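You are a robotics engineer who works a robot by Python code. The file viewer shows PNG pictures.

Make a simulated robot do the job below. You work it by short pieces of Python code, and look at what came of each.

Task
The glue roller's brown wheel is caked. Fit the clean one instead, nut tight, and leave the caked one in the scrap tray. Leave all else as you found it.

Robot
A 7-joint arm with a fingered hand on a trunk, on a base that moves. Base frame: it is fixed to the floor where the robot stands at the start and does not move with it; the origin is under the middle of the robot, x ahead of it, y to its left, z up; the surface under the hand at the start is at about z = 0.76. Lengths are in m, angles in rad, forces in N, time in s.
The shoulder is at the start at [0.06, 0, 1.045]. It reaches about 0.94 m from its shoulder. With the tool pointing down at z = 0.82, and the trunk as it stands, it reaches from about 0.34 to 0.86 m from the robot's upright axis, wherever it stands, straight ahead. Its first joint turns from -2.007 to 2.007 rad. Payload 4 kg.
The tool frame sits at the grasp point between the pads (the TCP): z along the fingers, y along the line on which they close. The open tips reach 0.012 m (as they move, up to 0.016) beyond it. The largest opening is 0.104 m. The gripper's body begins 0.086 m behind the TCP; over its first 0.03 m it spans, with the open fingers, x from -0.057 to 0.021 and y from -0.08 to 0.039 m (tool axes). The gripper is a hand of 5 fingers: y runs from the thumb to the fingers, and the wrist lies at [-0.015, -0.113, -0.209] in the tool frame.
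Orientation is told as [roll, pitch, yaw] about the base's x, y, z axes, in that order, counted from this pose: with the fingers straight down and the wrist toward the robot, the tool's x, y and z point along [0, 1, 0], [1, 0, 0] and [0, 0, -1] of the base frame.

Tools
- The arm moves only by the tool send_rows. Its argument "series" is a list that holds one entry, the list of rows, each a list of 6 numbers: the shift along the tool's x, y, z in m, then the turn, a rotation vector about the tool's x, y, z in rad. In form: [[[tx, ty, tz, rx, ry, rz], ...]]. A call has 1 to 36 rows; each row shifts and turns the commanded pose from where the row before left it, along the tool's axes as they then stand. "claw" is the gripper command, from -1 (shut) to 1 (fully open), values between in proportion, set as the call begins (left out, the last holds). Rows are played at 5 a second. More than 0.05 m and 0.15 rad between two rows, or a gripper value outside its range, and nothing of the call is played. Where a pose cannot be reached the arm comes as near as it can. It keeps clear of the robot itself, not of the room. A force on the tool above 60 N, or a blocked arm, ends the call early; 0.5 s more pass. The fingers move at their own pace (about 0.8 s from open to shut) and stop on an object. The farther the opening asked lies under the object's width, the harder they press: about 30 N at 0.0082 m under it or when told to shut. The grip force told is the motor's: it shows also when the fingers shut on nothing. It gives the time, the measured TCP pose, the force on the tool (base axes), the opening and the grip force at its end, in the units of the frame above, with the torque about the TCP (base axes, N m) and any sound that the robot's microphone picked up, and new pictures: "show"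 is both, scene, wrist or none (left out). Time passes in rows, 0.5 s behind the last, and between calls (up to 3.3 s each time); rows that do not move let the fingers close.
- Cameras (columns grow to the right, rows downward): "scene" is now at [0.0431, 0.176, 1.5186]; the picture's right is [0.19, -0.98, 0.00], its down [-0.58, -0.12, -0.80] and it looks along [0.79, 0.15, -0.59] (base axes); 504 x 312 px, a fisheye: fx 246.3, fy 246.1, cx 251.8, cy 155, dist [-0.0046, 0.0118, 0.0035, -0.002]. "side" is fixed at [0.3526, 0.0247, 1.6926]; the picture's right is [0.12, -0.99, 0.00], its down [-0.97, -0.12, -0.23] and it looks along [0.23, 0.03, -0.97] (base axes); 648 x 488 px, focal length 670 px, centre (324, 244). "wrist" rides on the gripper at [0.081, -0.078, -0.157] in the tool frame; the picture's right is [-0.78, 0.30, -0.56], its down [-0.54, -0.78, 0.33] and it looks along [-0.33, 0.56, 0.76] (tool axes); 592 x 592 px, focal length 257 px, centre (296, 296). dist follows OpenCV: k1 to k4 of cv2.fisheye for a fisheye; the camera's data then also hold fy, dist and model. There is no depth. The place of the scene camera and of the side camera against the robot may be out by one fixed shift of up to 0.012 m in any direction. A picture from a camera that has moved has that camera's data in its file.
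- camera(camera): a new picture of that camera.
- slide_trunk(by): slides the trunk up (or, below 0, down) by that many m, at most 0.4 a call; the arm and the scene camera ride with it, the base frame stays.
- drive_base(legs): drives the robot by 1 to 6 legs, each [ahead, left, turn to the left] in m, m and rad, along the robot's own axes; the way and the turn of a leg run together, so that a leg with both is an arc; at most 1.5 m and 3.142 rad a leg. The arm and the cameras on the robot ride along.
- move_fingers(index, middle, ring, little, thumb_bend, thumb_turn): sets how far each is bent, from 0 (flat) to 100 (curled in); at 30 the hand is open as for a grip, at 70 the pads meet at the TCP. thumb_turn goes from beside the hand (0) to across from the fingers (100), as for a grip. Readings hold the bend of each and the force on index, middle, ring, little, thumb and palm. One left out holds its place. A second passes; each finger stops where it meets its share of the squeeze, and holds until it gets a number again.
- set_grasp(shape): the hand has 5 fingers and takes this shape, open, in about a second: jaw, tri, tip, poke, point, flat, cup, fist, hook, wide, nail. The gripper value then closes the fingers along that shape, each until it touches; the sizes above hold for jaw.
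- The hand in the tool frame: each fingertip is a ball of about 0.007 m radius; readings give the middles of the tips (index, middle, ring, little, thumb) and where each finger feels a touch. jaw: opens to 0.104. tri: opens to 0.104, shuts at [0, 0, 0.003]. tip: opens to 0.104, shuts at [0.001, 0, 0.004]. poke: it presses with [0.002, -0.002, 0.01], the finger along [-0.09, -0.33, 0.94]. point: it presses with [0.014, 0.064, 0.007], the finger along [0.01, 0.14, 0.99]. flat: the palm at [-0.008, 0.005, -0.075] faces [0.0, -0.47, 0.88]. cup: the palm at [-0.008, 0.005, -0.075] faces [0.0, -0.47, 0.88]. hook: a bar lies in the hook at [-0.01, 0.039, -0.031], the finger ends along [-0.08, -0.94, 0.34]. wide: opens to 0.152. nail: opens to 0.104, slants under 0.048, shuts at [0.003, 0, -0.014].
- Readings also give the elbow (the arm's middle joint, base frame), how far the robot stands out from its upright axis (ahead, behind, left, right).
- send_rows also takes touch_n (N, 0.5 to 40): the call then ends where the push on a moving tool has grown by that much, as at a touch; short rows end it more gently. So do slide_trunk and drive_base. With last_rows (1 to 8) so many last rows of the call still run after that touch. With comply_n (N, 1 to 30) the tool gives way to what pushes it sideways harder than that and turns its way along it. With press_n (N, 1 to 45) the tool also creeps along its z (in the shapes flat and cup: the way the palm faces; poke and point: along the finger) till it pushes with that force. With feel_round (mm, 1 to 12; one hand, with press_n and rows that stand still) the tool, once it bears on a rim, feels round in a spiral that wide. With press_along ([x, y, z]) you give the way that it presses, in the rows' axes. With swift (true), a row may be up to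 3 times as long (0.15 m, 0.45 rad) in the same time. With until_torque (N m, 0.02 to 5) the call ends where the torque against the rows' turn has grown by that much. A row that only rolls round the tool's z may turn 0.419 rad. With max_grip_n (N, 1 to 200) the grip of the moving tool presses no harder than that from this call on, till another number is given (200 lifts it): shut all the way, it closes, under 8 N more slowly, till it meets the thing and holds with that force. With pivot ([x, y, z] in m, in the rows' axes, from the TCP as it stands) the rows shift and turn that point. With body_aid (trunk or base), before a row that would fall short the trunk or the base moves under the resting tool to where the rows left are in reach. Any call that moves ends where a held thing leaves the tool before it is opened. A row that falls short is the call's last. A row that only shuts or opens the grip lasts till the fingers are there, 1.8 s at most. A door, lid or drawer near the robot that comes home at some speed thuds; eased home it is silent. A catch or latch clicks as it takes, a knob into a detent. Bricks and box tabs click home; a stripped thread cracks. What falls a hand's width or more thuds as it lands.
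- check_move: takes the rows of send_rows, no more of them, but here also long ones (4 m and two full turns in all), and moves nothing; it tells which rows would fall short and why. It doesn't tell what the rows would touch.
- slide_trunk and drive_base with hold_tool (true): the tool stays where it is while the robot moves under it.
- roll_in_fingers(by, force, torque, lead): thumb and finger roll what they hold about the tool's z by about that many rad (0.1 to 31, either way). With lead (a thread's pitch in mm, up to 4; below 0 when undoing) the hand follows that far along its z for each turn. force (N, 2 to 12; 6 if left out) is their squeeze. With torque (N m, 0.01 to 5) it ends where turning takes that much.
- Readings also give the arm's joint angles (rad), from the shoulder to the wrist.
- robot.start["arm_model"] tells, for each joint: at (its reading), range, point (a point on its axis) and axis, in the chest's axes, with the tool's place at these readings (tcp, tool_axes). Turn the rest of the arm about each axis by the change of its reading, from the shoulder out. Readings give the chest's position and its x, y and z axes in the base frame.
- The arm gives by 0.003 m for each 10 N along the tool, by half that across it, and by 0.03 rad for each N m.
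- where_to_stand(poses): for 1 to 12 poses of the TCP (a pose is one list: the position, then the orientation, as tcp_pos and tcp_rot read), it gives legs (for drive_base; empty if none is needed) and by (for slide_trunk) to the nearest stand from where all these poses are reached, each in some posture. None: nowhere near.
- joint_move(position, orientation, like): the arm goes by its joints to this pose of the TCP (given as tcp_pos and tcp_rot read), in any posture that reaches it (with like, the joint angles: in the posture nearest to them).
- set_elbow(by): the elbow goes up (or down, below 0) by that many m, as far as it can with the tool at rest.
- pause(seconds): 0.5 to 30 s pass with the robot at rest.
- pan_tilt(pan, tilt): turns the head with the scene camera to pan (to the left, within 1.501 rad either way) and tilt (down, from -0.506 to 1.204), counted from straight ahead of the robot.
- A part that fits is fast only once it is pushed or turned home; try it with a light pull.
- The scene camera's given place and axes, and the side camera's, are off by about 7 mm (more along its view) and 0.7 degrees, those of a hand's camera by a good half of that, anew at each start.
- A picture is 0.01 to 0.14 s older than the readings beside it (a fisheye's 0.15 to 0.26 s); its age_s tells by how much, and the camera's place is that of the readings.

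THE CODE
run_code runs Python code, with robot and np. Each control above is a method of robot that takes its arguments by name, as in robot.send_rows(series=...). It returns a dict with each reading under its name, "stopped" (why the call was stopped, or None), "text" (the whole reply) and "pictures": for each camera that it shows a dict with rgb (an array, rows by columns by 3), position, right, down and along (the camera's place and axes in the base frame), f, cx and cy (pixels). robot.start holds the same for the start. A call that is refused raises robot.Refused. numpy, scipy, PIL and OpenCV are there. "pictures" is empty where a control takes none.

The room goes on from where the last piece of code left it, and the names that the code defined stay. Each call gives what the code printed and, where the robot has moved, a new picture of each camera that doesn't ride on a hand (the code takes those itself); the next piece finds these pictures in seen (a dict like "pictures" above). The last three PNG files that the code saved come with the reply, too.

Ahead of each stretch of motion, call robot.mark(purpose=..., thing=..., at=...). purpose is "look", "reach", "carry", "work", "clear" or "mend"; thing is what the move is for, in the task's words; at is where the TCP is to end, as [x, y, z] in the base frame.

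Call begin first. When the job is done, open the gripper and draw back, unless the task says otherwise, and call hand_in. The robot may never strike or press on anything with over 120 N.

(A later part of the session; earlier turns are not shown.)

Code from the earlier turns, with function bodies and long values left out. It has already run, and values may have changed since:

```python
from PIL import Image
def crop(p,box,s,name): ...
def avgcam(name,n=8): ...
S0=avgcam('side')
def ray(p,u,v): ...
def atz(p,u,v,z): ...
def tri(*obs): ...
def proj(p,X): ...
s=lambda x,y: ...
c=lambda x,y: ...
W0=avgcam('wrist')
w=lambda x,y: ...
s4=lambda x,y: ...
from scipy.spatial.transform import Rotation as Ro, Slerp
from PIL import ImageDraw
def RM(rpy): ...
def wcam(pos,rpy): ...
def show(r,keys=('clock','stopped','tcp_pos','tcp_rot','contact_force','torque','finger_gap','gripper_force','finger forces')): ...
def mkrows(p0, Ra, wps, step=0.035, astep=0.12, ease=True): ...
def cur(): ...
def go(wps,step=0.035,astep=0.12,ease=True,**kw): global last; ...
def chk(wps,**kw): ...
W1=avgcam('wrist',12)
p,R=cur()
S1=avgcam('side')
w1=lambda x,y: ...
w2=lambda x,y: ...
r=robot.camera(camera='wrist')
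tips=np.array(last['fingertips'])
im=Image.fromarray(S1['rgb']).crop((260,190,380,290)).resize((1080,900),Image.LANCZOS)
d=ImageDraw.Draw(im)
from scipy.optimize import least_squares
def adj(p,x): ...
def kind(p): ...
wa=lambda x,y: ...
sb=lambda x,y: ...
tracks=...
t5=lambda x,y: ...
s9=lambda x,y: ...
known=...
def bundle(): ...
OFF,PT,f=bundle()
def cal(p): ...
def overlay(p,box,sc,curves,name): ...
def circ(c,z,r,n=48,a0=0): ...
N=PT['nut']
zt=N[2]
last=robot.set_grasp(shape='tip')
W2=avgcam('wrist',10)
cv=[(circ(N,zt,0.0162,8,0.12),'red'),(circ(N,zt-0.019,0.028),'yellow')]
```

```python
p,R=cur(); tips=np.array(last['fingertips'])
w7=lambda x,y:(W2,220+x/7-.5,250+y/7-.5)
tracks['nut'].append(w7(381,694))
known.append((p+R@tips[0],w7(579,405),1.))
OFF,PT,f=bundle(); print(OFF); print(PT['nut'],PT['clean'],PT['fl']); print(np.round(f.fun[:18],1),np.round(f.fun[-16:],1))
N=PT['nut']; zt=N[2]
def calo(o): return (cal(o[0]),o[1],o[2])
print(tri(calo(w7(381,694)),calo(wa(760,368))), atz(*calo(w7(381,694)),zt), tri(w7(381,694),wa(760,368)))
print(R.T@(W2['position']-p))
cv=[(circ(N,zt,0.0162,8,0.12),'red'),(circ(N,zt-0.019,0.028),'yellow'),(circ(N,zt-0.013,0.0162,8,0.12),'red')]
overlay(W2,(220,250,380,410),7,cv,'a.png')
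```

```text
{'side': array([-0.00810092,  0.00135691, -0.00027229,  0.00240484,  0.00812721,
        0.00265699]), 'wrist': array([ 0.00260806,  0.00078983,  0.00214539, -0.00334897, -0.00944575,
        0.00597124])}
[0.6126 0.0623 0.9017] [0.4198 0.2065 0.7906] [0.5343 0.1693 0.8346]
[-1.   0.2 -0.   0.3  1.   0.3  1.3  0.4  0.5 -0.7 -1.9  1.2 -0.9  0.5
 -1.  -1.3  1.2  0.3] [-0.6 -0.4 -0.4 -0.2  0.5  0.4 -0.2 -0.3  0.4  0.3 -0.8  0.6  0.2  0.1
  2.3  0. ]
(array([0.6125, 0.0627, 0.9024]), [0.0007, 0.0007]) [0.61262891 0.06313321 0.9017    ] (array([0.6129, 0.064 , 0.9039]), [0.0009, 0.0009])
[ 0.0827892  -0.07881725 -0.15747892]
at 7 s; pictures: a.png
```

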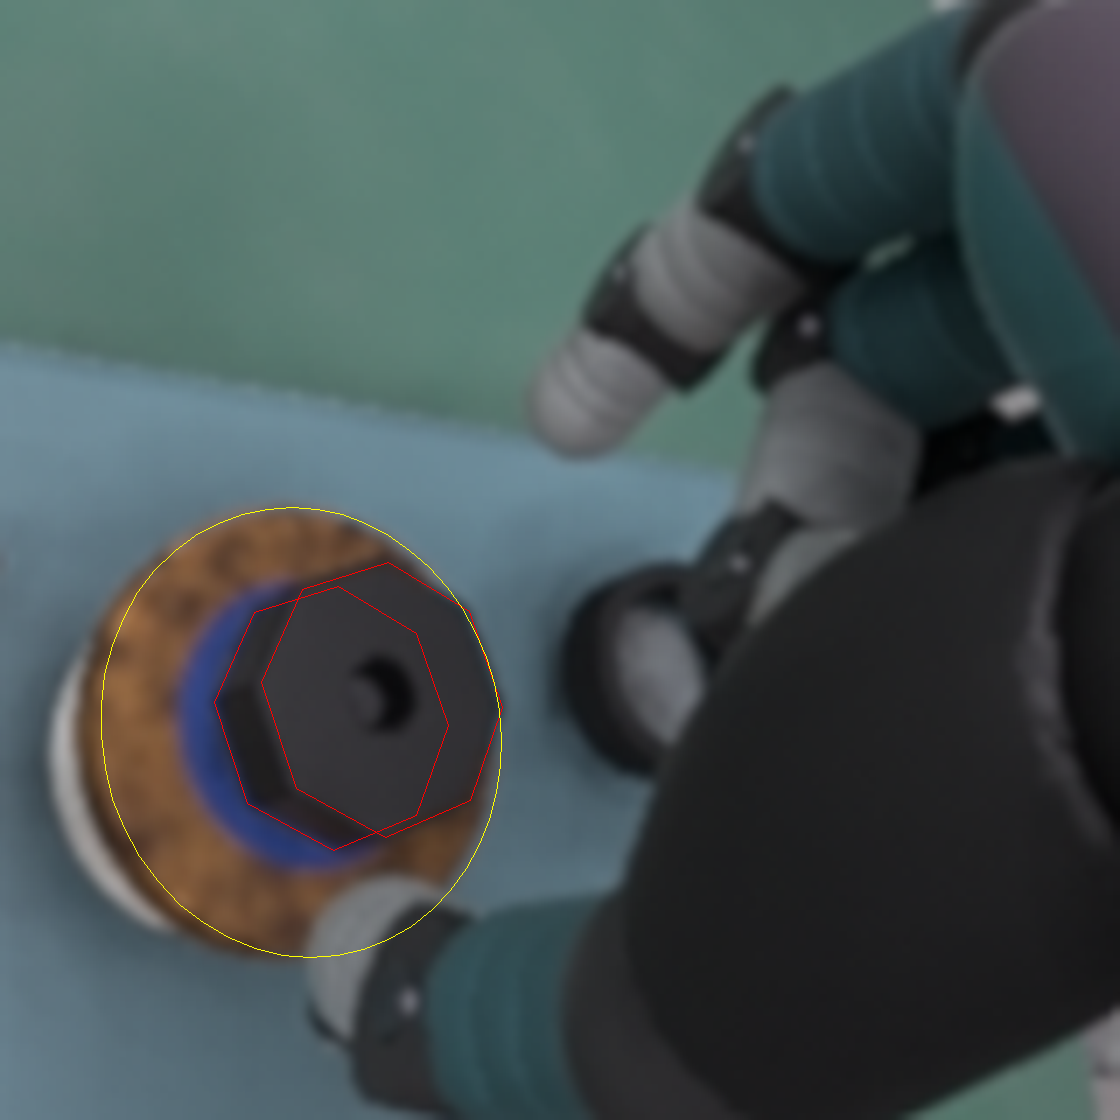

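```python
robot.mark(purpose="reach",thing="nut of the glue roller",at=[0.6126,0.0627,0.8995])
go([((0.6126,0.0627,0.8995),(0,0,-0.27))],claw=-0.2,step=0.01)
print(last['fingertips'])
W3=avgcam('wrist',10)
p,R=cur(); print(R.T@(W3['position']-p))
cv=[(circ(N,zt,0.0162,8,0.12),'red'),(circ(N,zt-0.019,0.028),'yellow'),(circ(N,zt-0.013,0.0162,8,0.12),'red')]
overlay(W3,(230,270,370,410),8,cv,'a.png')
```

```text
{'clock': 8.2, 'stopped': None, 'tcp_pos': [0.613, 0.0625, 0.8995], 'tcp_rot': [0.002, 0.004, -0.276], 'contact_force': [0.6, 0.2, -0.2], 'torque': [-0.03, 0.0, 0.0], 'finger_gap': 0.0417, 'gripper_force': 0.1, 'finger forces': [0.0, 0.1, 0.0, 0.1, 0.0, 0.0]}
[[-0.0001, 0.028, 0.0045], [-0.0088, -0.0037, -0.0466], [-0.0246, -0.0073, -0.0556], [-0.0364, -0.0082, -0.0605], [-0.0002, -0.0288, 0.0022]]
[ 0.0817186  -0.07981091 -0.1574189 ]
at 8 s; pictures: scene, side, a.png
```

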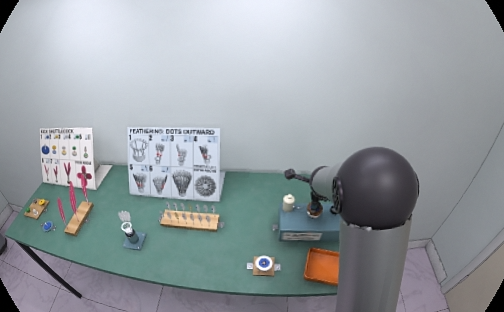

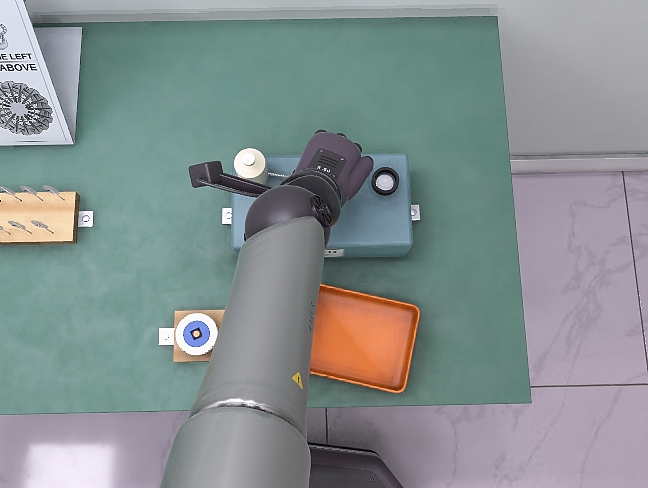

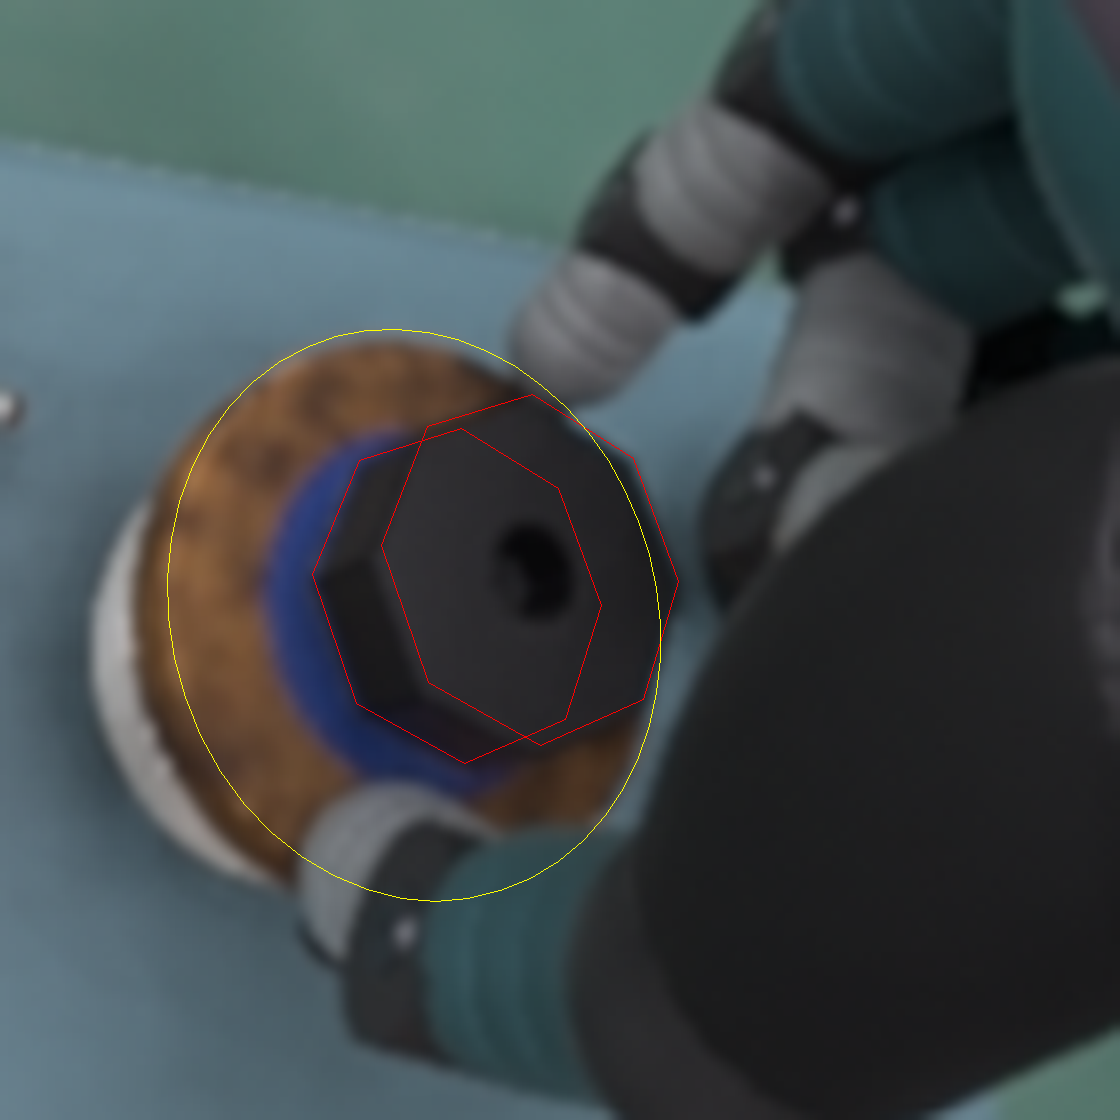

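```python
robot.mark(purpose="work",thing="nut of the glue roller",at=[0.6126,0.0627,0.901])
last=robot.roll_in_fingers(by=-6.28,force=9,lead=-1.5); print(last['text'])
W4=avgcam('wrist',10)
overlay(W4,(230,270,370,410),8,cv,'a.png')
```

```text
clock: 58.9
tcp_pos: [0.6121, 0.0595, 0.9]
tcp_rot: [0.004, 0.003, -0.29]
contact_force: [0.8, -1.0, 0.7]
mean force: [0.57, 0.22, -0.03]
torque: [0.03, -0.02, 0.01]
finger_gap: 0.0414
gripper_force: 0.2
shape: tip
bend: [53.0, 93.0, 95.0, 96.0, 53.0, 100.0]
finger forces: [0.0, 0.0, 0.0, 0.0, 0.0, 0.1]
fingertips: [[-0.0001, 0.028, 0.0045], [-0.0075, -0.0029, -0.0485], [-0.0247, -0.0074, -0.0557], [-0.0353, -0.0083, -0.0617], [-0.0002, -0.0288, 0.0022]]
joint angles: [-0.51, 0.59, -0.442, 1.749, -0.176, 0.271, 0.654]
elbow: [0.2337, 0.0951, 1.3368]
trunk travel left (down, up): [-0.625, 0.365]
robot x, y, heading: [-0.0005, -0.0007, -0.002]
stands out: [0.664, 0.276, 0.276, 0.276]
chest position: [0.0018, 0.001, 1.0454]
chest axes: [[1.0, 0.0, -0.0015], [0.0, 1.0, -0.0011], [0.0015, 0.0011, 1.0]]
head pan, tilt: [0.192, 0.635]
fingers rolled: -6.283
strokes: 5
at 59 s; pictures: scene, side, a.png
```

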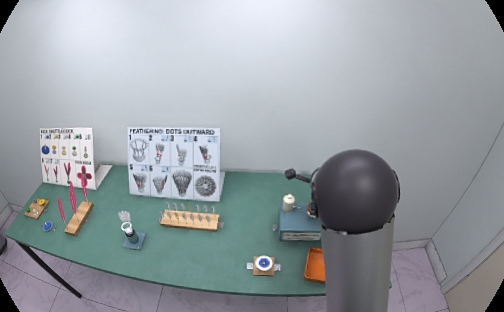

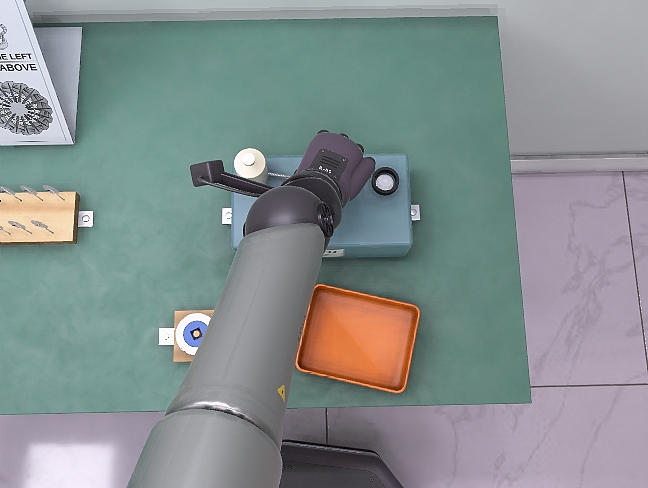

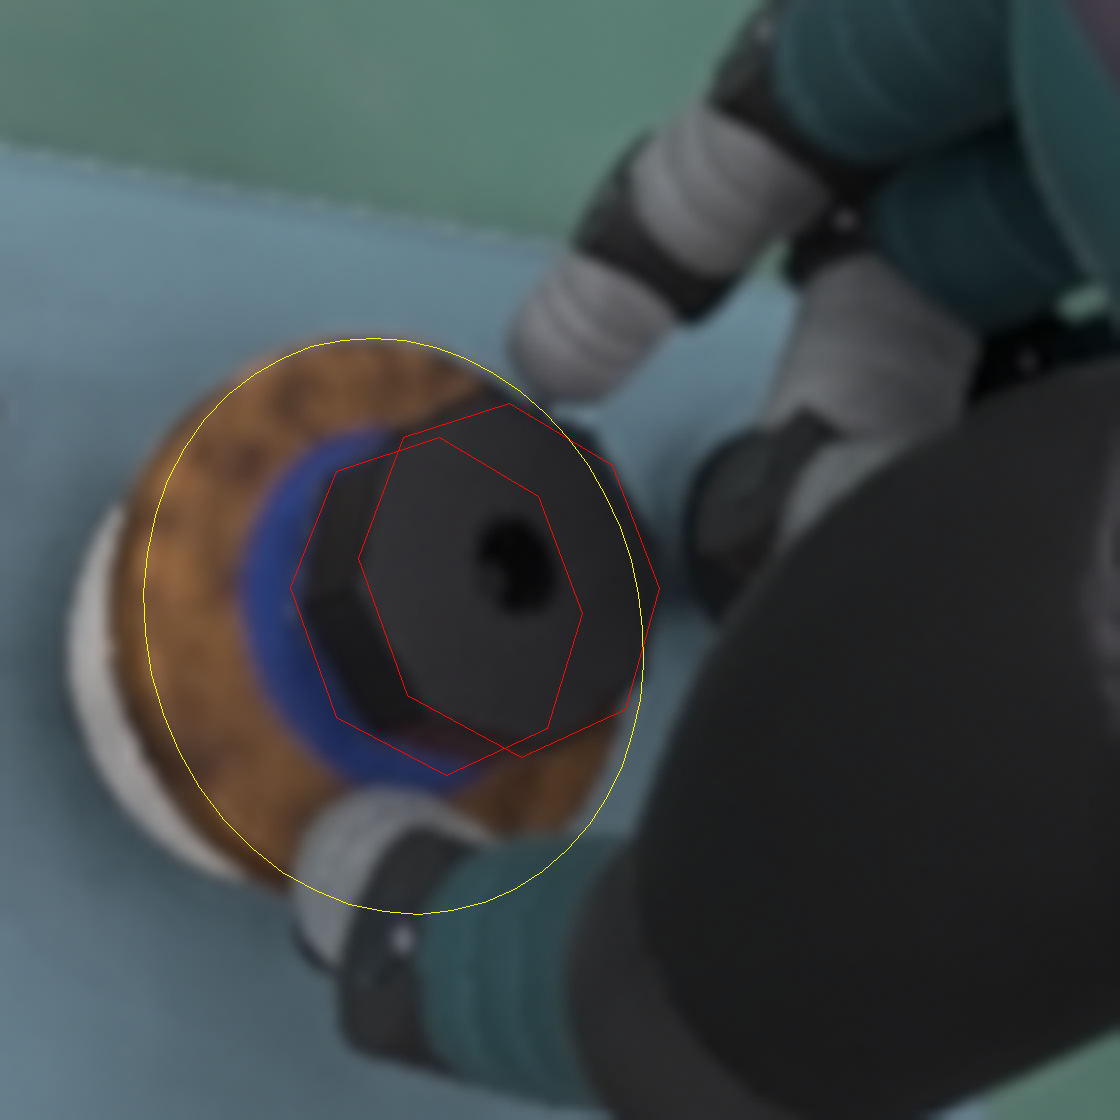

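```python
robot.mark(purpose="work",thing="nut of the glue roller",at=[0.612,0.061,0.908])
last=robot.roll_in_fingers(by=-18.85,force=9,lead=-1.75); print(last['text'])
W5=avgcam('wrist',10)
overlay(W5,(230,270,370,410),8,cv,'a.png')
```

```text
clock: 121.8
tcp_pos: [0.6129, 0.0618, 0.9041]
tcp_rot: [0.005, -0.003, 2.503]
contact_force: [-0.7, -0.2, -0.9]
mean force: [-0.48, 0.31, -0.44]
torque: [0.0, 0.03, -0.05]
finger_gap: 0.0404
gripper_force: 0.1
shape: tip
bend: [55.0, 93.0, 95.0, 96.0, 53.0, 100.0]
finger forces: [0.0, 0.0, 0.1, 0.0, 0.0, 0.0]
fingertips: [[0.0008, 0.0256, 0.0034], [-0.0086, -0.0041, -0.0482], [-0.0247, -0.0074, -0.0557], [-0.0375, -0.0089, -0.0624], [-0.0006, -0.0281, 0.0027]]
joint angles: [0.295, 1.262, 1.012, 0.717, -0.419, 1.85, -2.155]
elbow: [0.3834, -0.0989, 1.1506]
trunk travel left (down, up): [-0.625, 0.365]
robot x, y, heading: [-0.0005, -0.0007, -0.002]
stands out: [0.774, 0.276, 0.276, 0.276]
chest position: [0.002, 0.0005, 1.0448]
chest axes: [[1.0, 0.0, -0.0023], [0.0, 1.0, -0.0004], [0.0023, 0.0004, 1.0]]
head pan, tilt: [0.192, 0.635]
fingers rolled: -12.217
strokes: 5
at 122 s; pictures: scene, side, a.png
```

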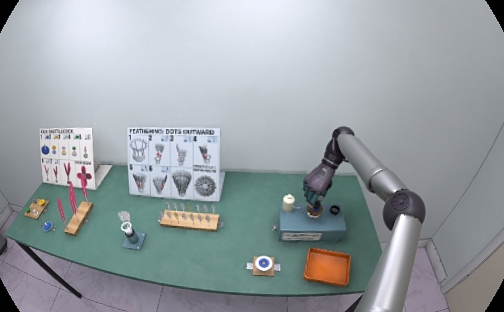

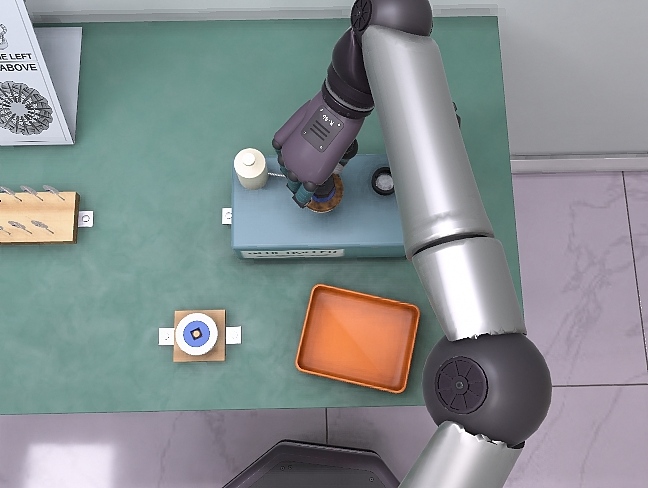

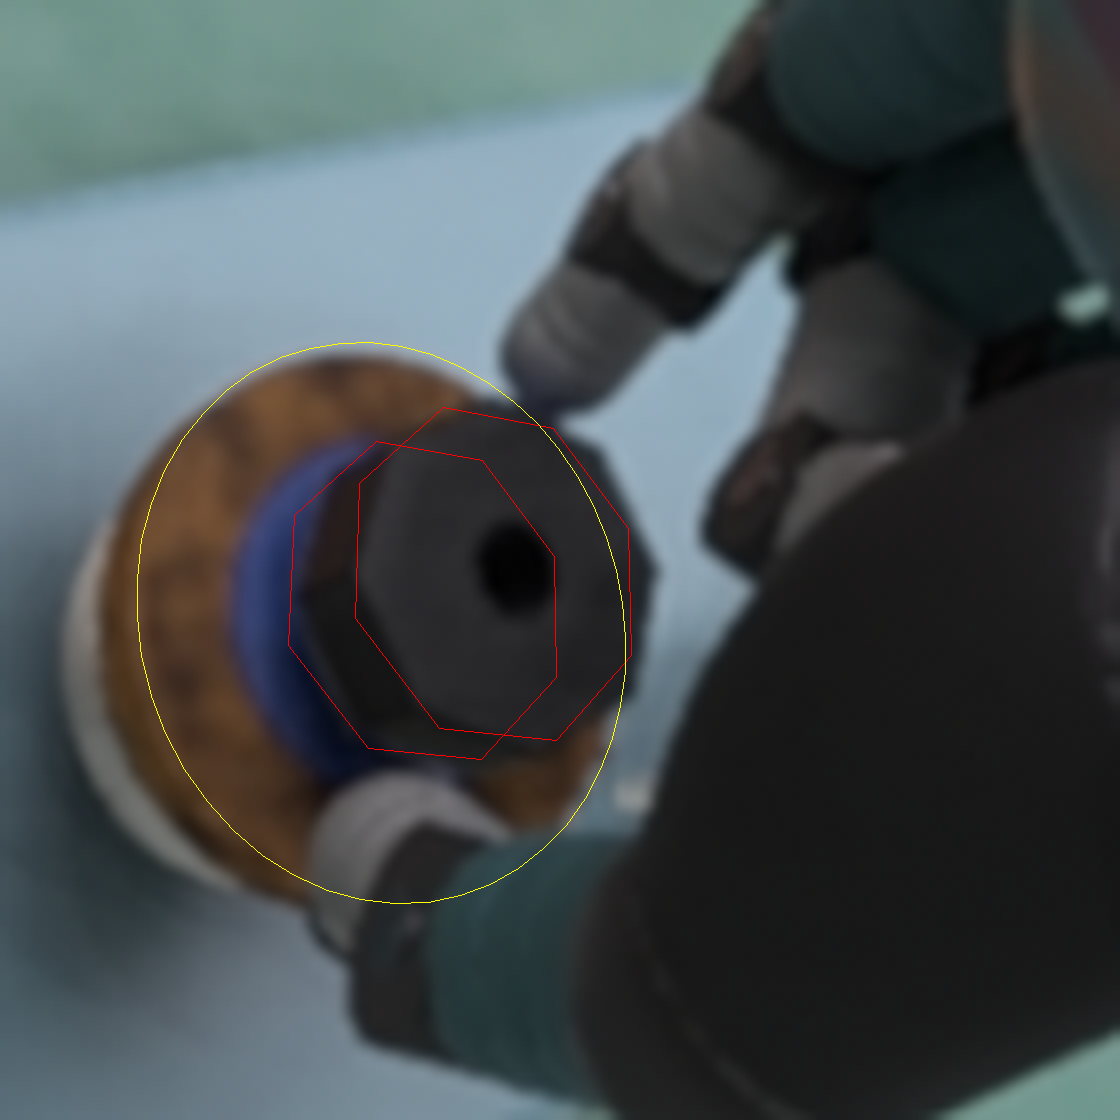

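```python
robot.mark(purpose="work",thing="nut of the glue roller",at=[0.6125,0.062,0.909])
last=robot.roll_in_fingers(by=-12.5,force=9,lead=-1.75); print(last['text'])
W6=avgcam('wrist',10)
overlay(W6,(230,270,370,410),8,cv,'a.png')
```

```text
clock: 175.0
tcp_pos: [0.6129, 0.0618, 0.9129]
tcp_rot: [-0.002, 0.0, 2.506]
contact_force: [-0.1, -0.2, -0.2]
torque: [-0.01, 0.0, 0.01]
finger_gap: 0.0271
gripper_force: 8.9
shape: tip
bend: [59.0, 100.0, 100.0, 100.0, 58.0, 100.0]
finger forces: [8.9, 0.0, 0.0, 0.0, 8.8, 0.0]
fingertips: [[0.0004, 0.02, 0.0047], [-0.0096, -0.0038, -0.0593], [-0.0241, -0.0038, -0.0651], [-0.0378, -0.0062, -0.0695], [-0.0005, -0.0232, 0.0032]]
touch: [[0.0004, 0.0155, 0.0034], -, -, -, [-0.0013, -0.0173, 0.0028]]
joint angles: [0.286, 1.234, 0.967, 0.719, -0.372, 1.848, -2.169]
elbow: [0.3792, -0.09, 1.1615]
trunk travel left (down, up): [-0.625, 0.365]
robot x, y, heading: [-0.0005, -0.0007, -0.002]
stands out: [0.772, 0.276, 0.276, 0.276]
chest position: [0.002, 0.0005, 1.0448]
chest axes: [[1.0, -0.0001, -0.0023], [0.0001, 1.0, -0.0004], [0.0023, 0.0004, 1.0]]
head pan, tilt: [0.192, 0.635]
fingers rolled: -9.425
strokes: 4
stopped: it has come off its thread and is still held
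at 175 s; pictures: scene, side, a.png
```

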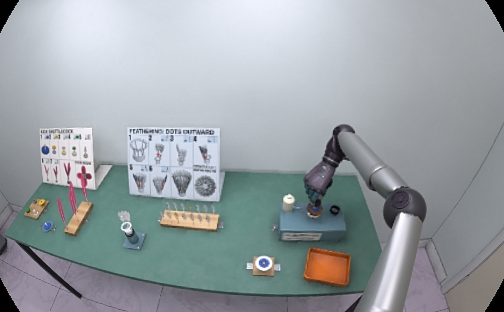

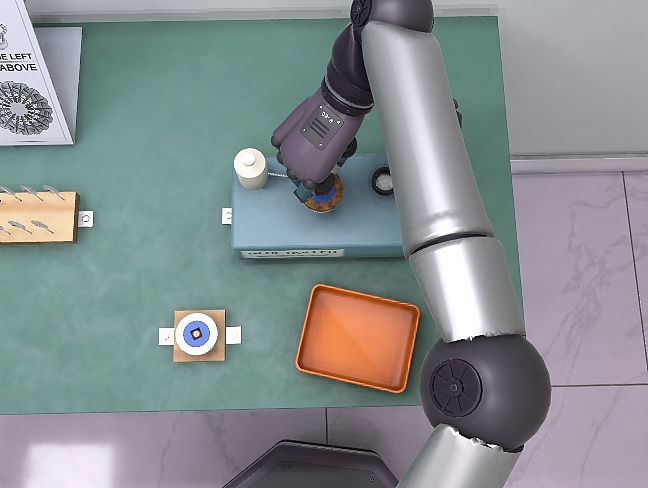

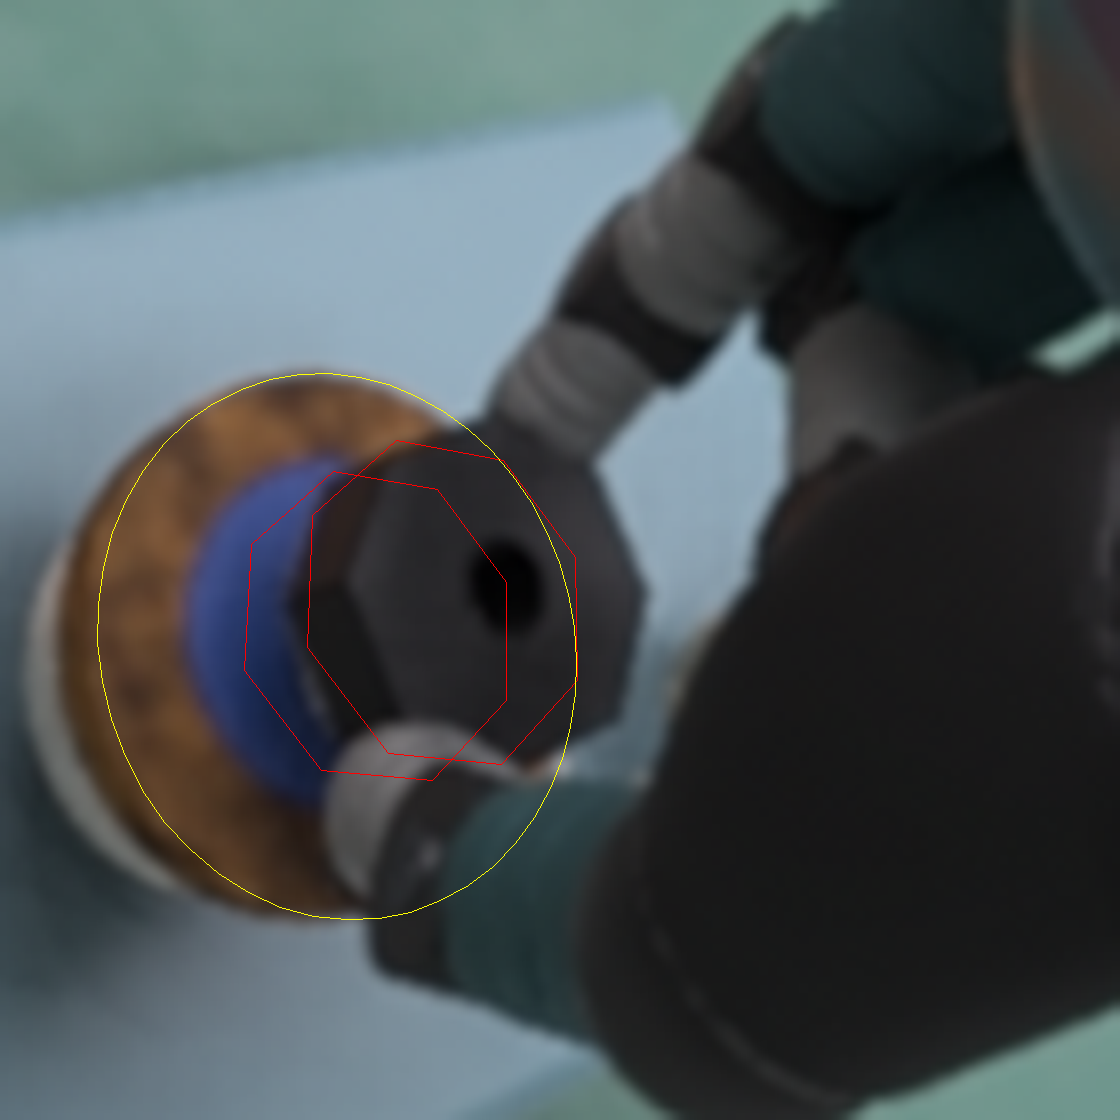

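```python
p,R=cur()
rows1=mkrows(p,R,[((p[0],p[1],0.935),(0,0,2.506))],step=0.008,ease=False)
pa=np.array([p[0],p[1],0.935])
rows2=mkrows(pa,RM((0,0,2.506)),[((0.60,0.085,0.965),(0,0,2.0)),((0.555,0.22,0.945),(0,0,0.75)),((0.54,0.275,0.87),(0,0,0.25)),((0.54,0.275,0.80),(0,0,0.15))],step=0.035,astep=0.135)
print(len(rows1),len(rows2))
print(robot.check_move(series=[rows1+rows2])['text'])
```

```text
3 24
every row is in reach
fingertips at the last pose, as now bent (base frame): [[0.559, 0.278, 0.797], [0.538, 0.266, 0.86], [0.539, 0.25, 0.866], [0.539, 0.238, 0.871], [0.517, 0.272, 0.798]]
at 175 s; pictures: scene, side
```

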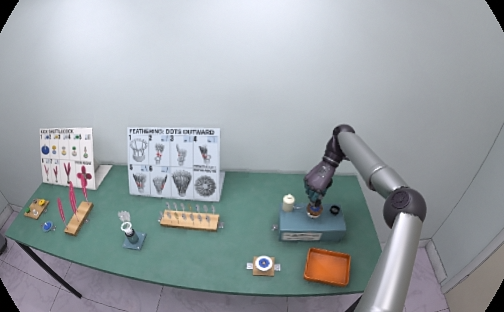

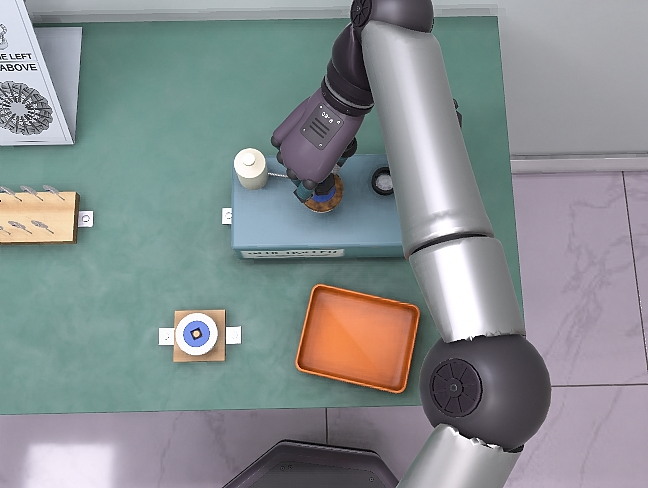

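```python
robot.mark(purpose="carry",thing="nut of the glue roller",at=[0.54,0.275,0.78])
last=robot.send_rows(series=[rows1]); show(last)
W7=avgcam('wrist',10)
crop(W7,(215,270,355,410),8,'a.png')
```

```text
{'clock': 176.1, 'stopped': None, 'tcp_pos': [0.6137, 0.0618, 0.9351], 'tcp_rot': [-0.002, 0.0, 2.506], 'contact_force': [-0.5, -0.3, -0.6], 'torque': [0.03, 0.02, -0.02], 'finger_gap': 0.0217, 'gripper_force': 30.2, 'finger forces': [29.0, 0.0, 0.0, 0.0, 29.0, 0.0]}
at 176 s; pictures: scene, side, a.png
```

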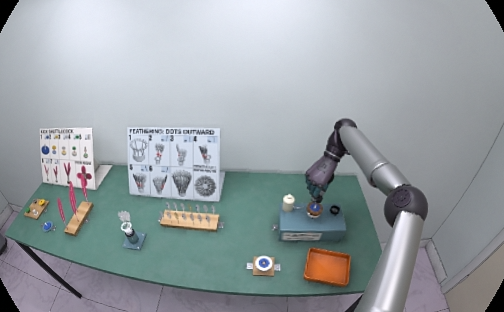

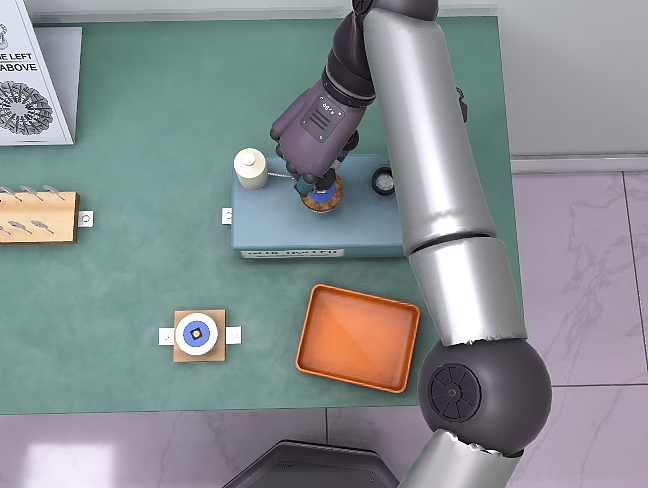

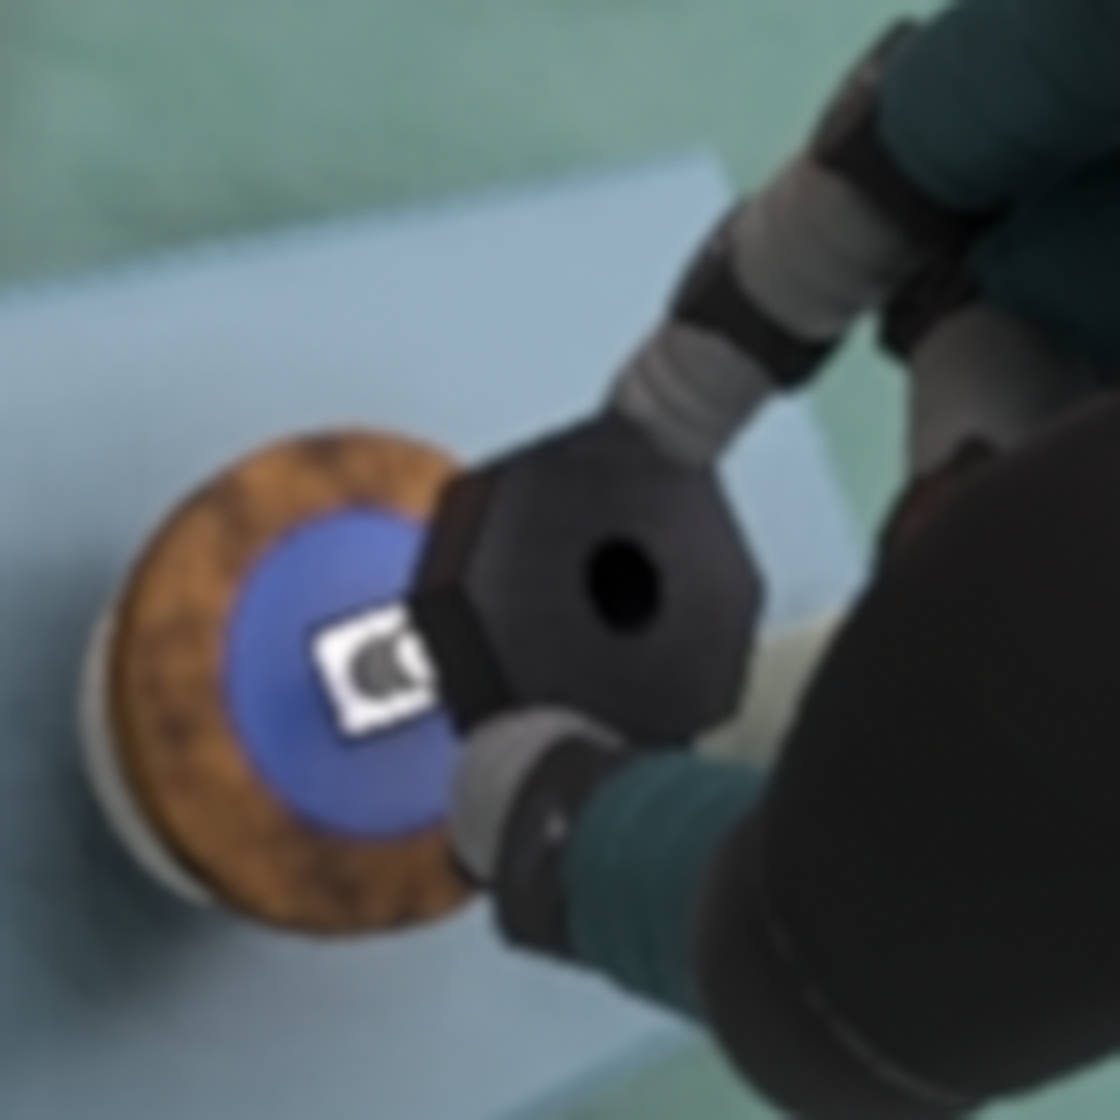

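```python
last=robot.send_rows(series=[rows2],max_grip_n=12); show(last); print(last['joint angles'],last['elbow'],last['fingertips'])
W8=avgcam('wrist',10); S8=avgcam('side',10)
Image.fromarray(W8['rgb']).resize((1184,1184),Image.LANCZOS).save('a.png')
crop(S8,(291,160,351,220),18,'b.png')
```

```text
{'clock': 181.5, 'stopped': None, 'tcp_pos': [0.5396, 0.2759, 0.8016], 'tcp_rot': [0.004, 0.0, 0.148], 'contact_force': [-0.3, 0.2, 0.2], 'torque': [-0.01, -0.03, 0.0], 'finger_gap': 0.027, 'gripper_force': 12.1, 'finger forces': [11.6, 0.0, 0.0, 0.1, 11.7, 0.0]}
[-0.923, 0.813, -0.445, 1.775, -0.012, 0.031, 0.567] [0.2107, 0.2028, 1.2823] [[-0.0002, 0.0194, 0.0033], [-0.0096, -0.0038, -0.0593], [-0.0257, -0.0052, -0.0652], [-0.037, -0.0059, -0.0707], [0.0004, -0.0225, 0.0035]]
at 181 s; pictures: scene, side, a.png, b.png
```

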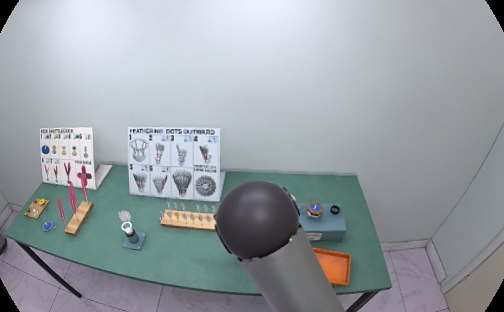

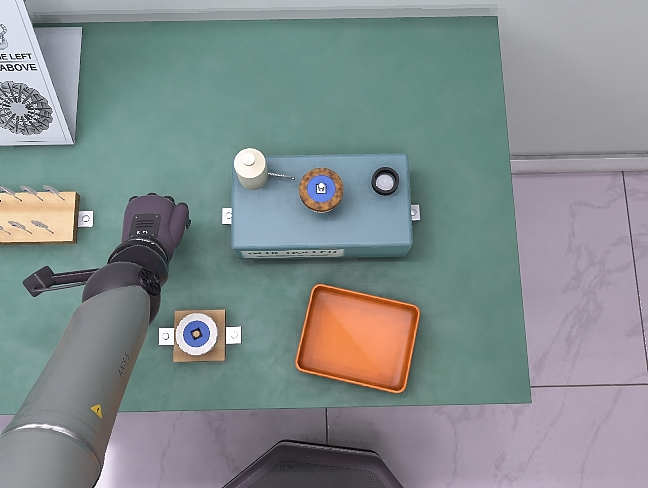

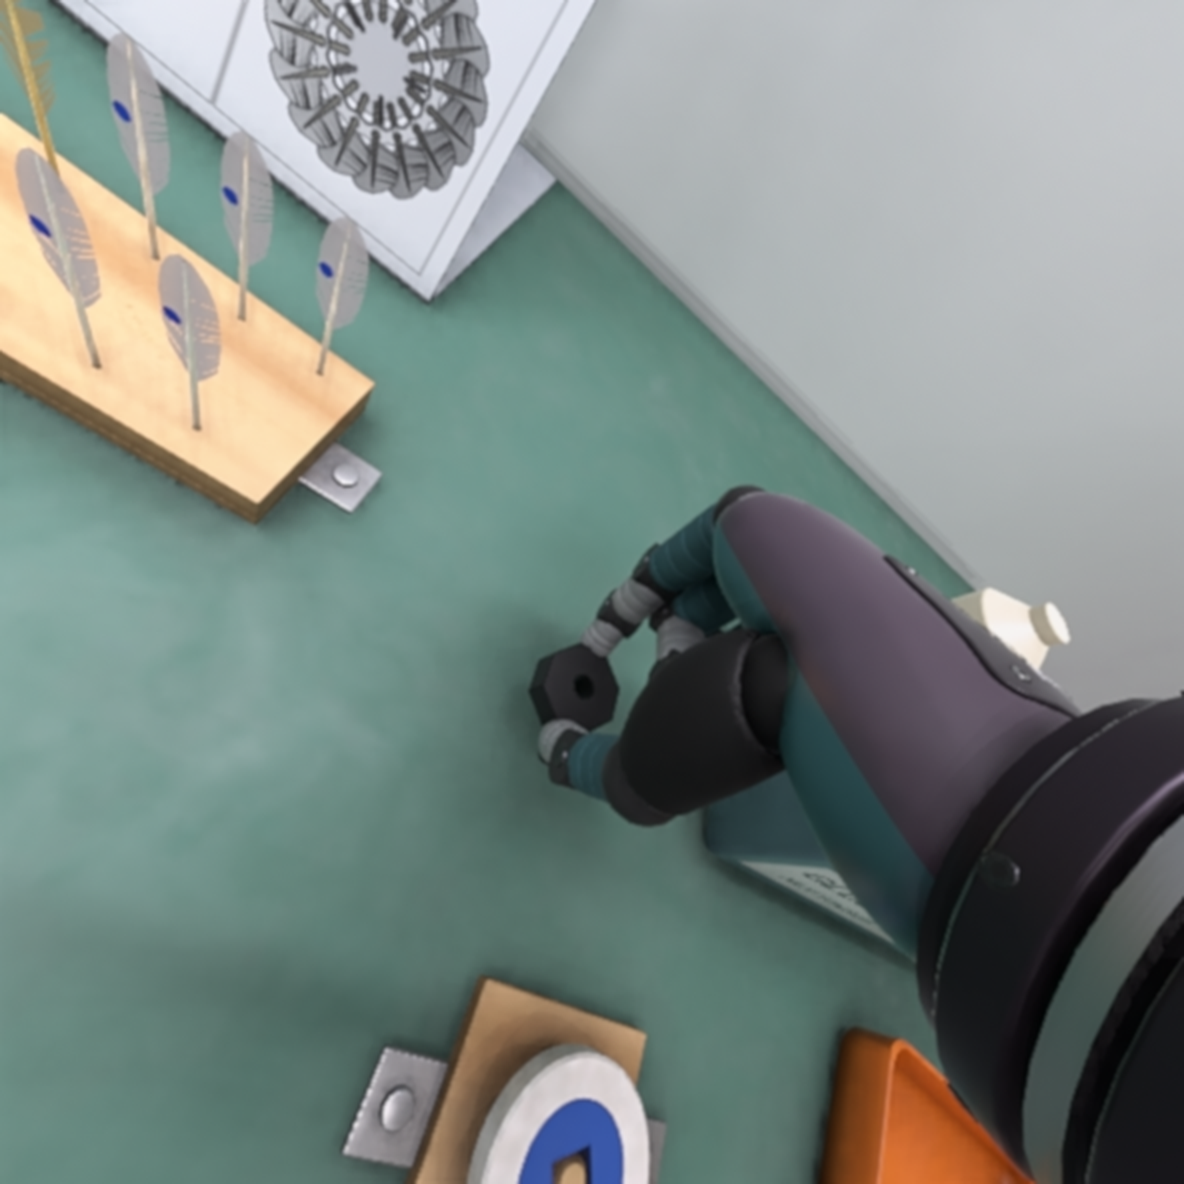

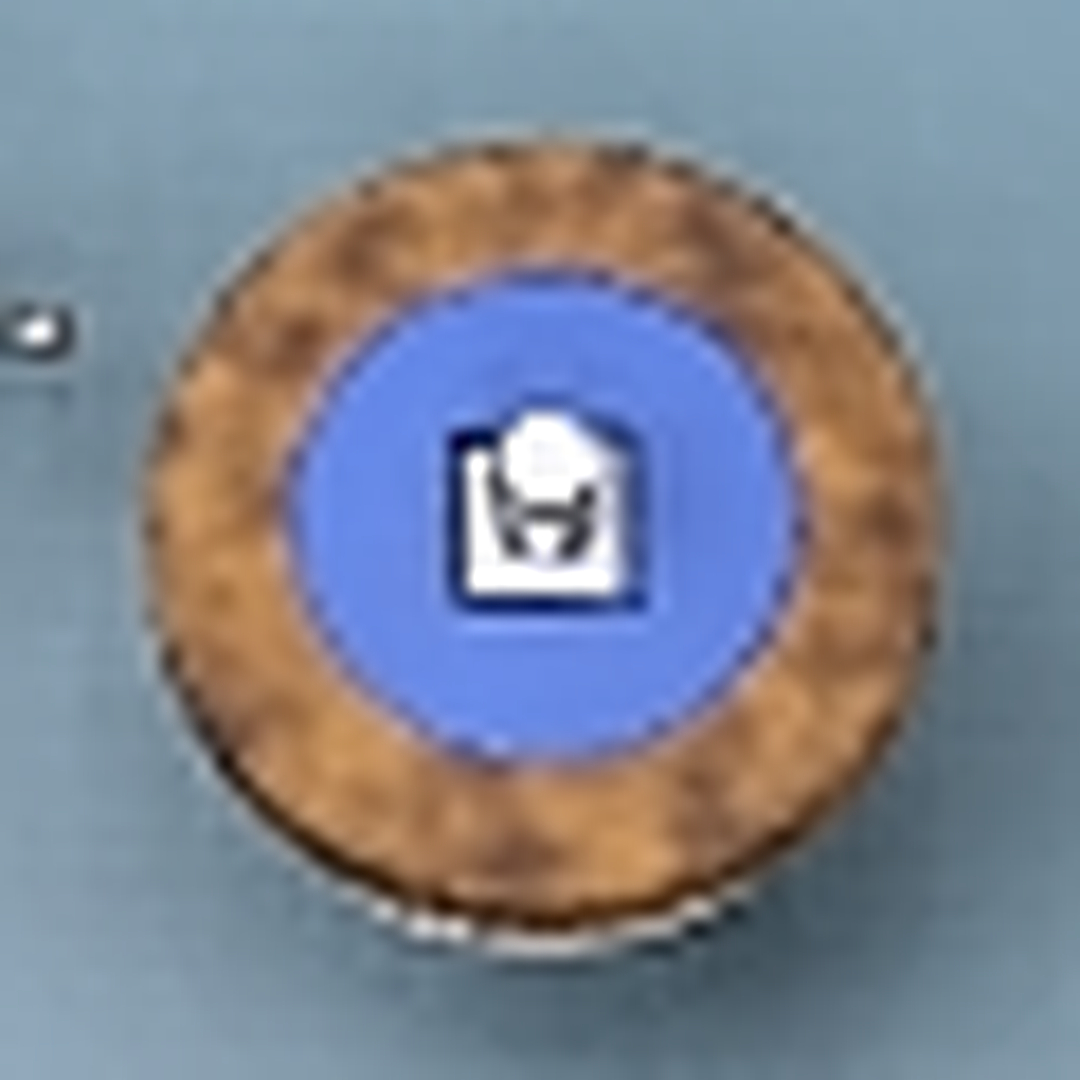

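```python
robot.mark(purpose="carry",thing="nut of the glue roller",at=[0.54,0.276,0.778])
rows=[[0,0,0.005,0,0,0]]*3+[[0,0,0.002,0,0,0]]*9
last=robot.send_rows(series=[rows],touch_n=2.0); show(last)
W9=avgcam('wrist',10)
crop(W9,(230,280,350,400),8,'a.png');crop(W8,(230,280,350,400),8,'b.png')
```

```text
{'clock': 183.8, 'stopped': "stopped in row 9: the force on the tool changed by as much as was asked; the commanded pose now lies on the row's line, as far along as the tool got", 'tcp_pos': [0.5409, 0.2747, 0.7788], 'tcp_rot': [0.002, 0.0, 0.148], 'contact_force': [0.1, -0.6, 0.8], 'torque': [0.0, -0.01, -0.02], 'finger_gap': 0.0262, 'gripper_force': 11.9, 'finger forces': [11.6, 0.0, 0.0, 0.1, 11.4, 0.0]}
at 184 s; pictures: scene, side, a.png, b.png
```

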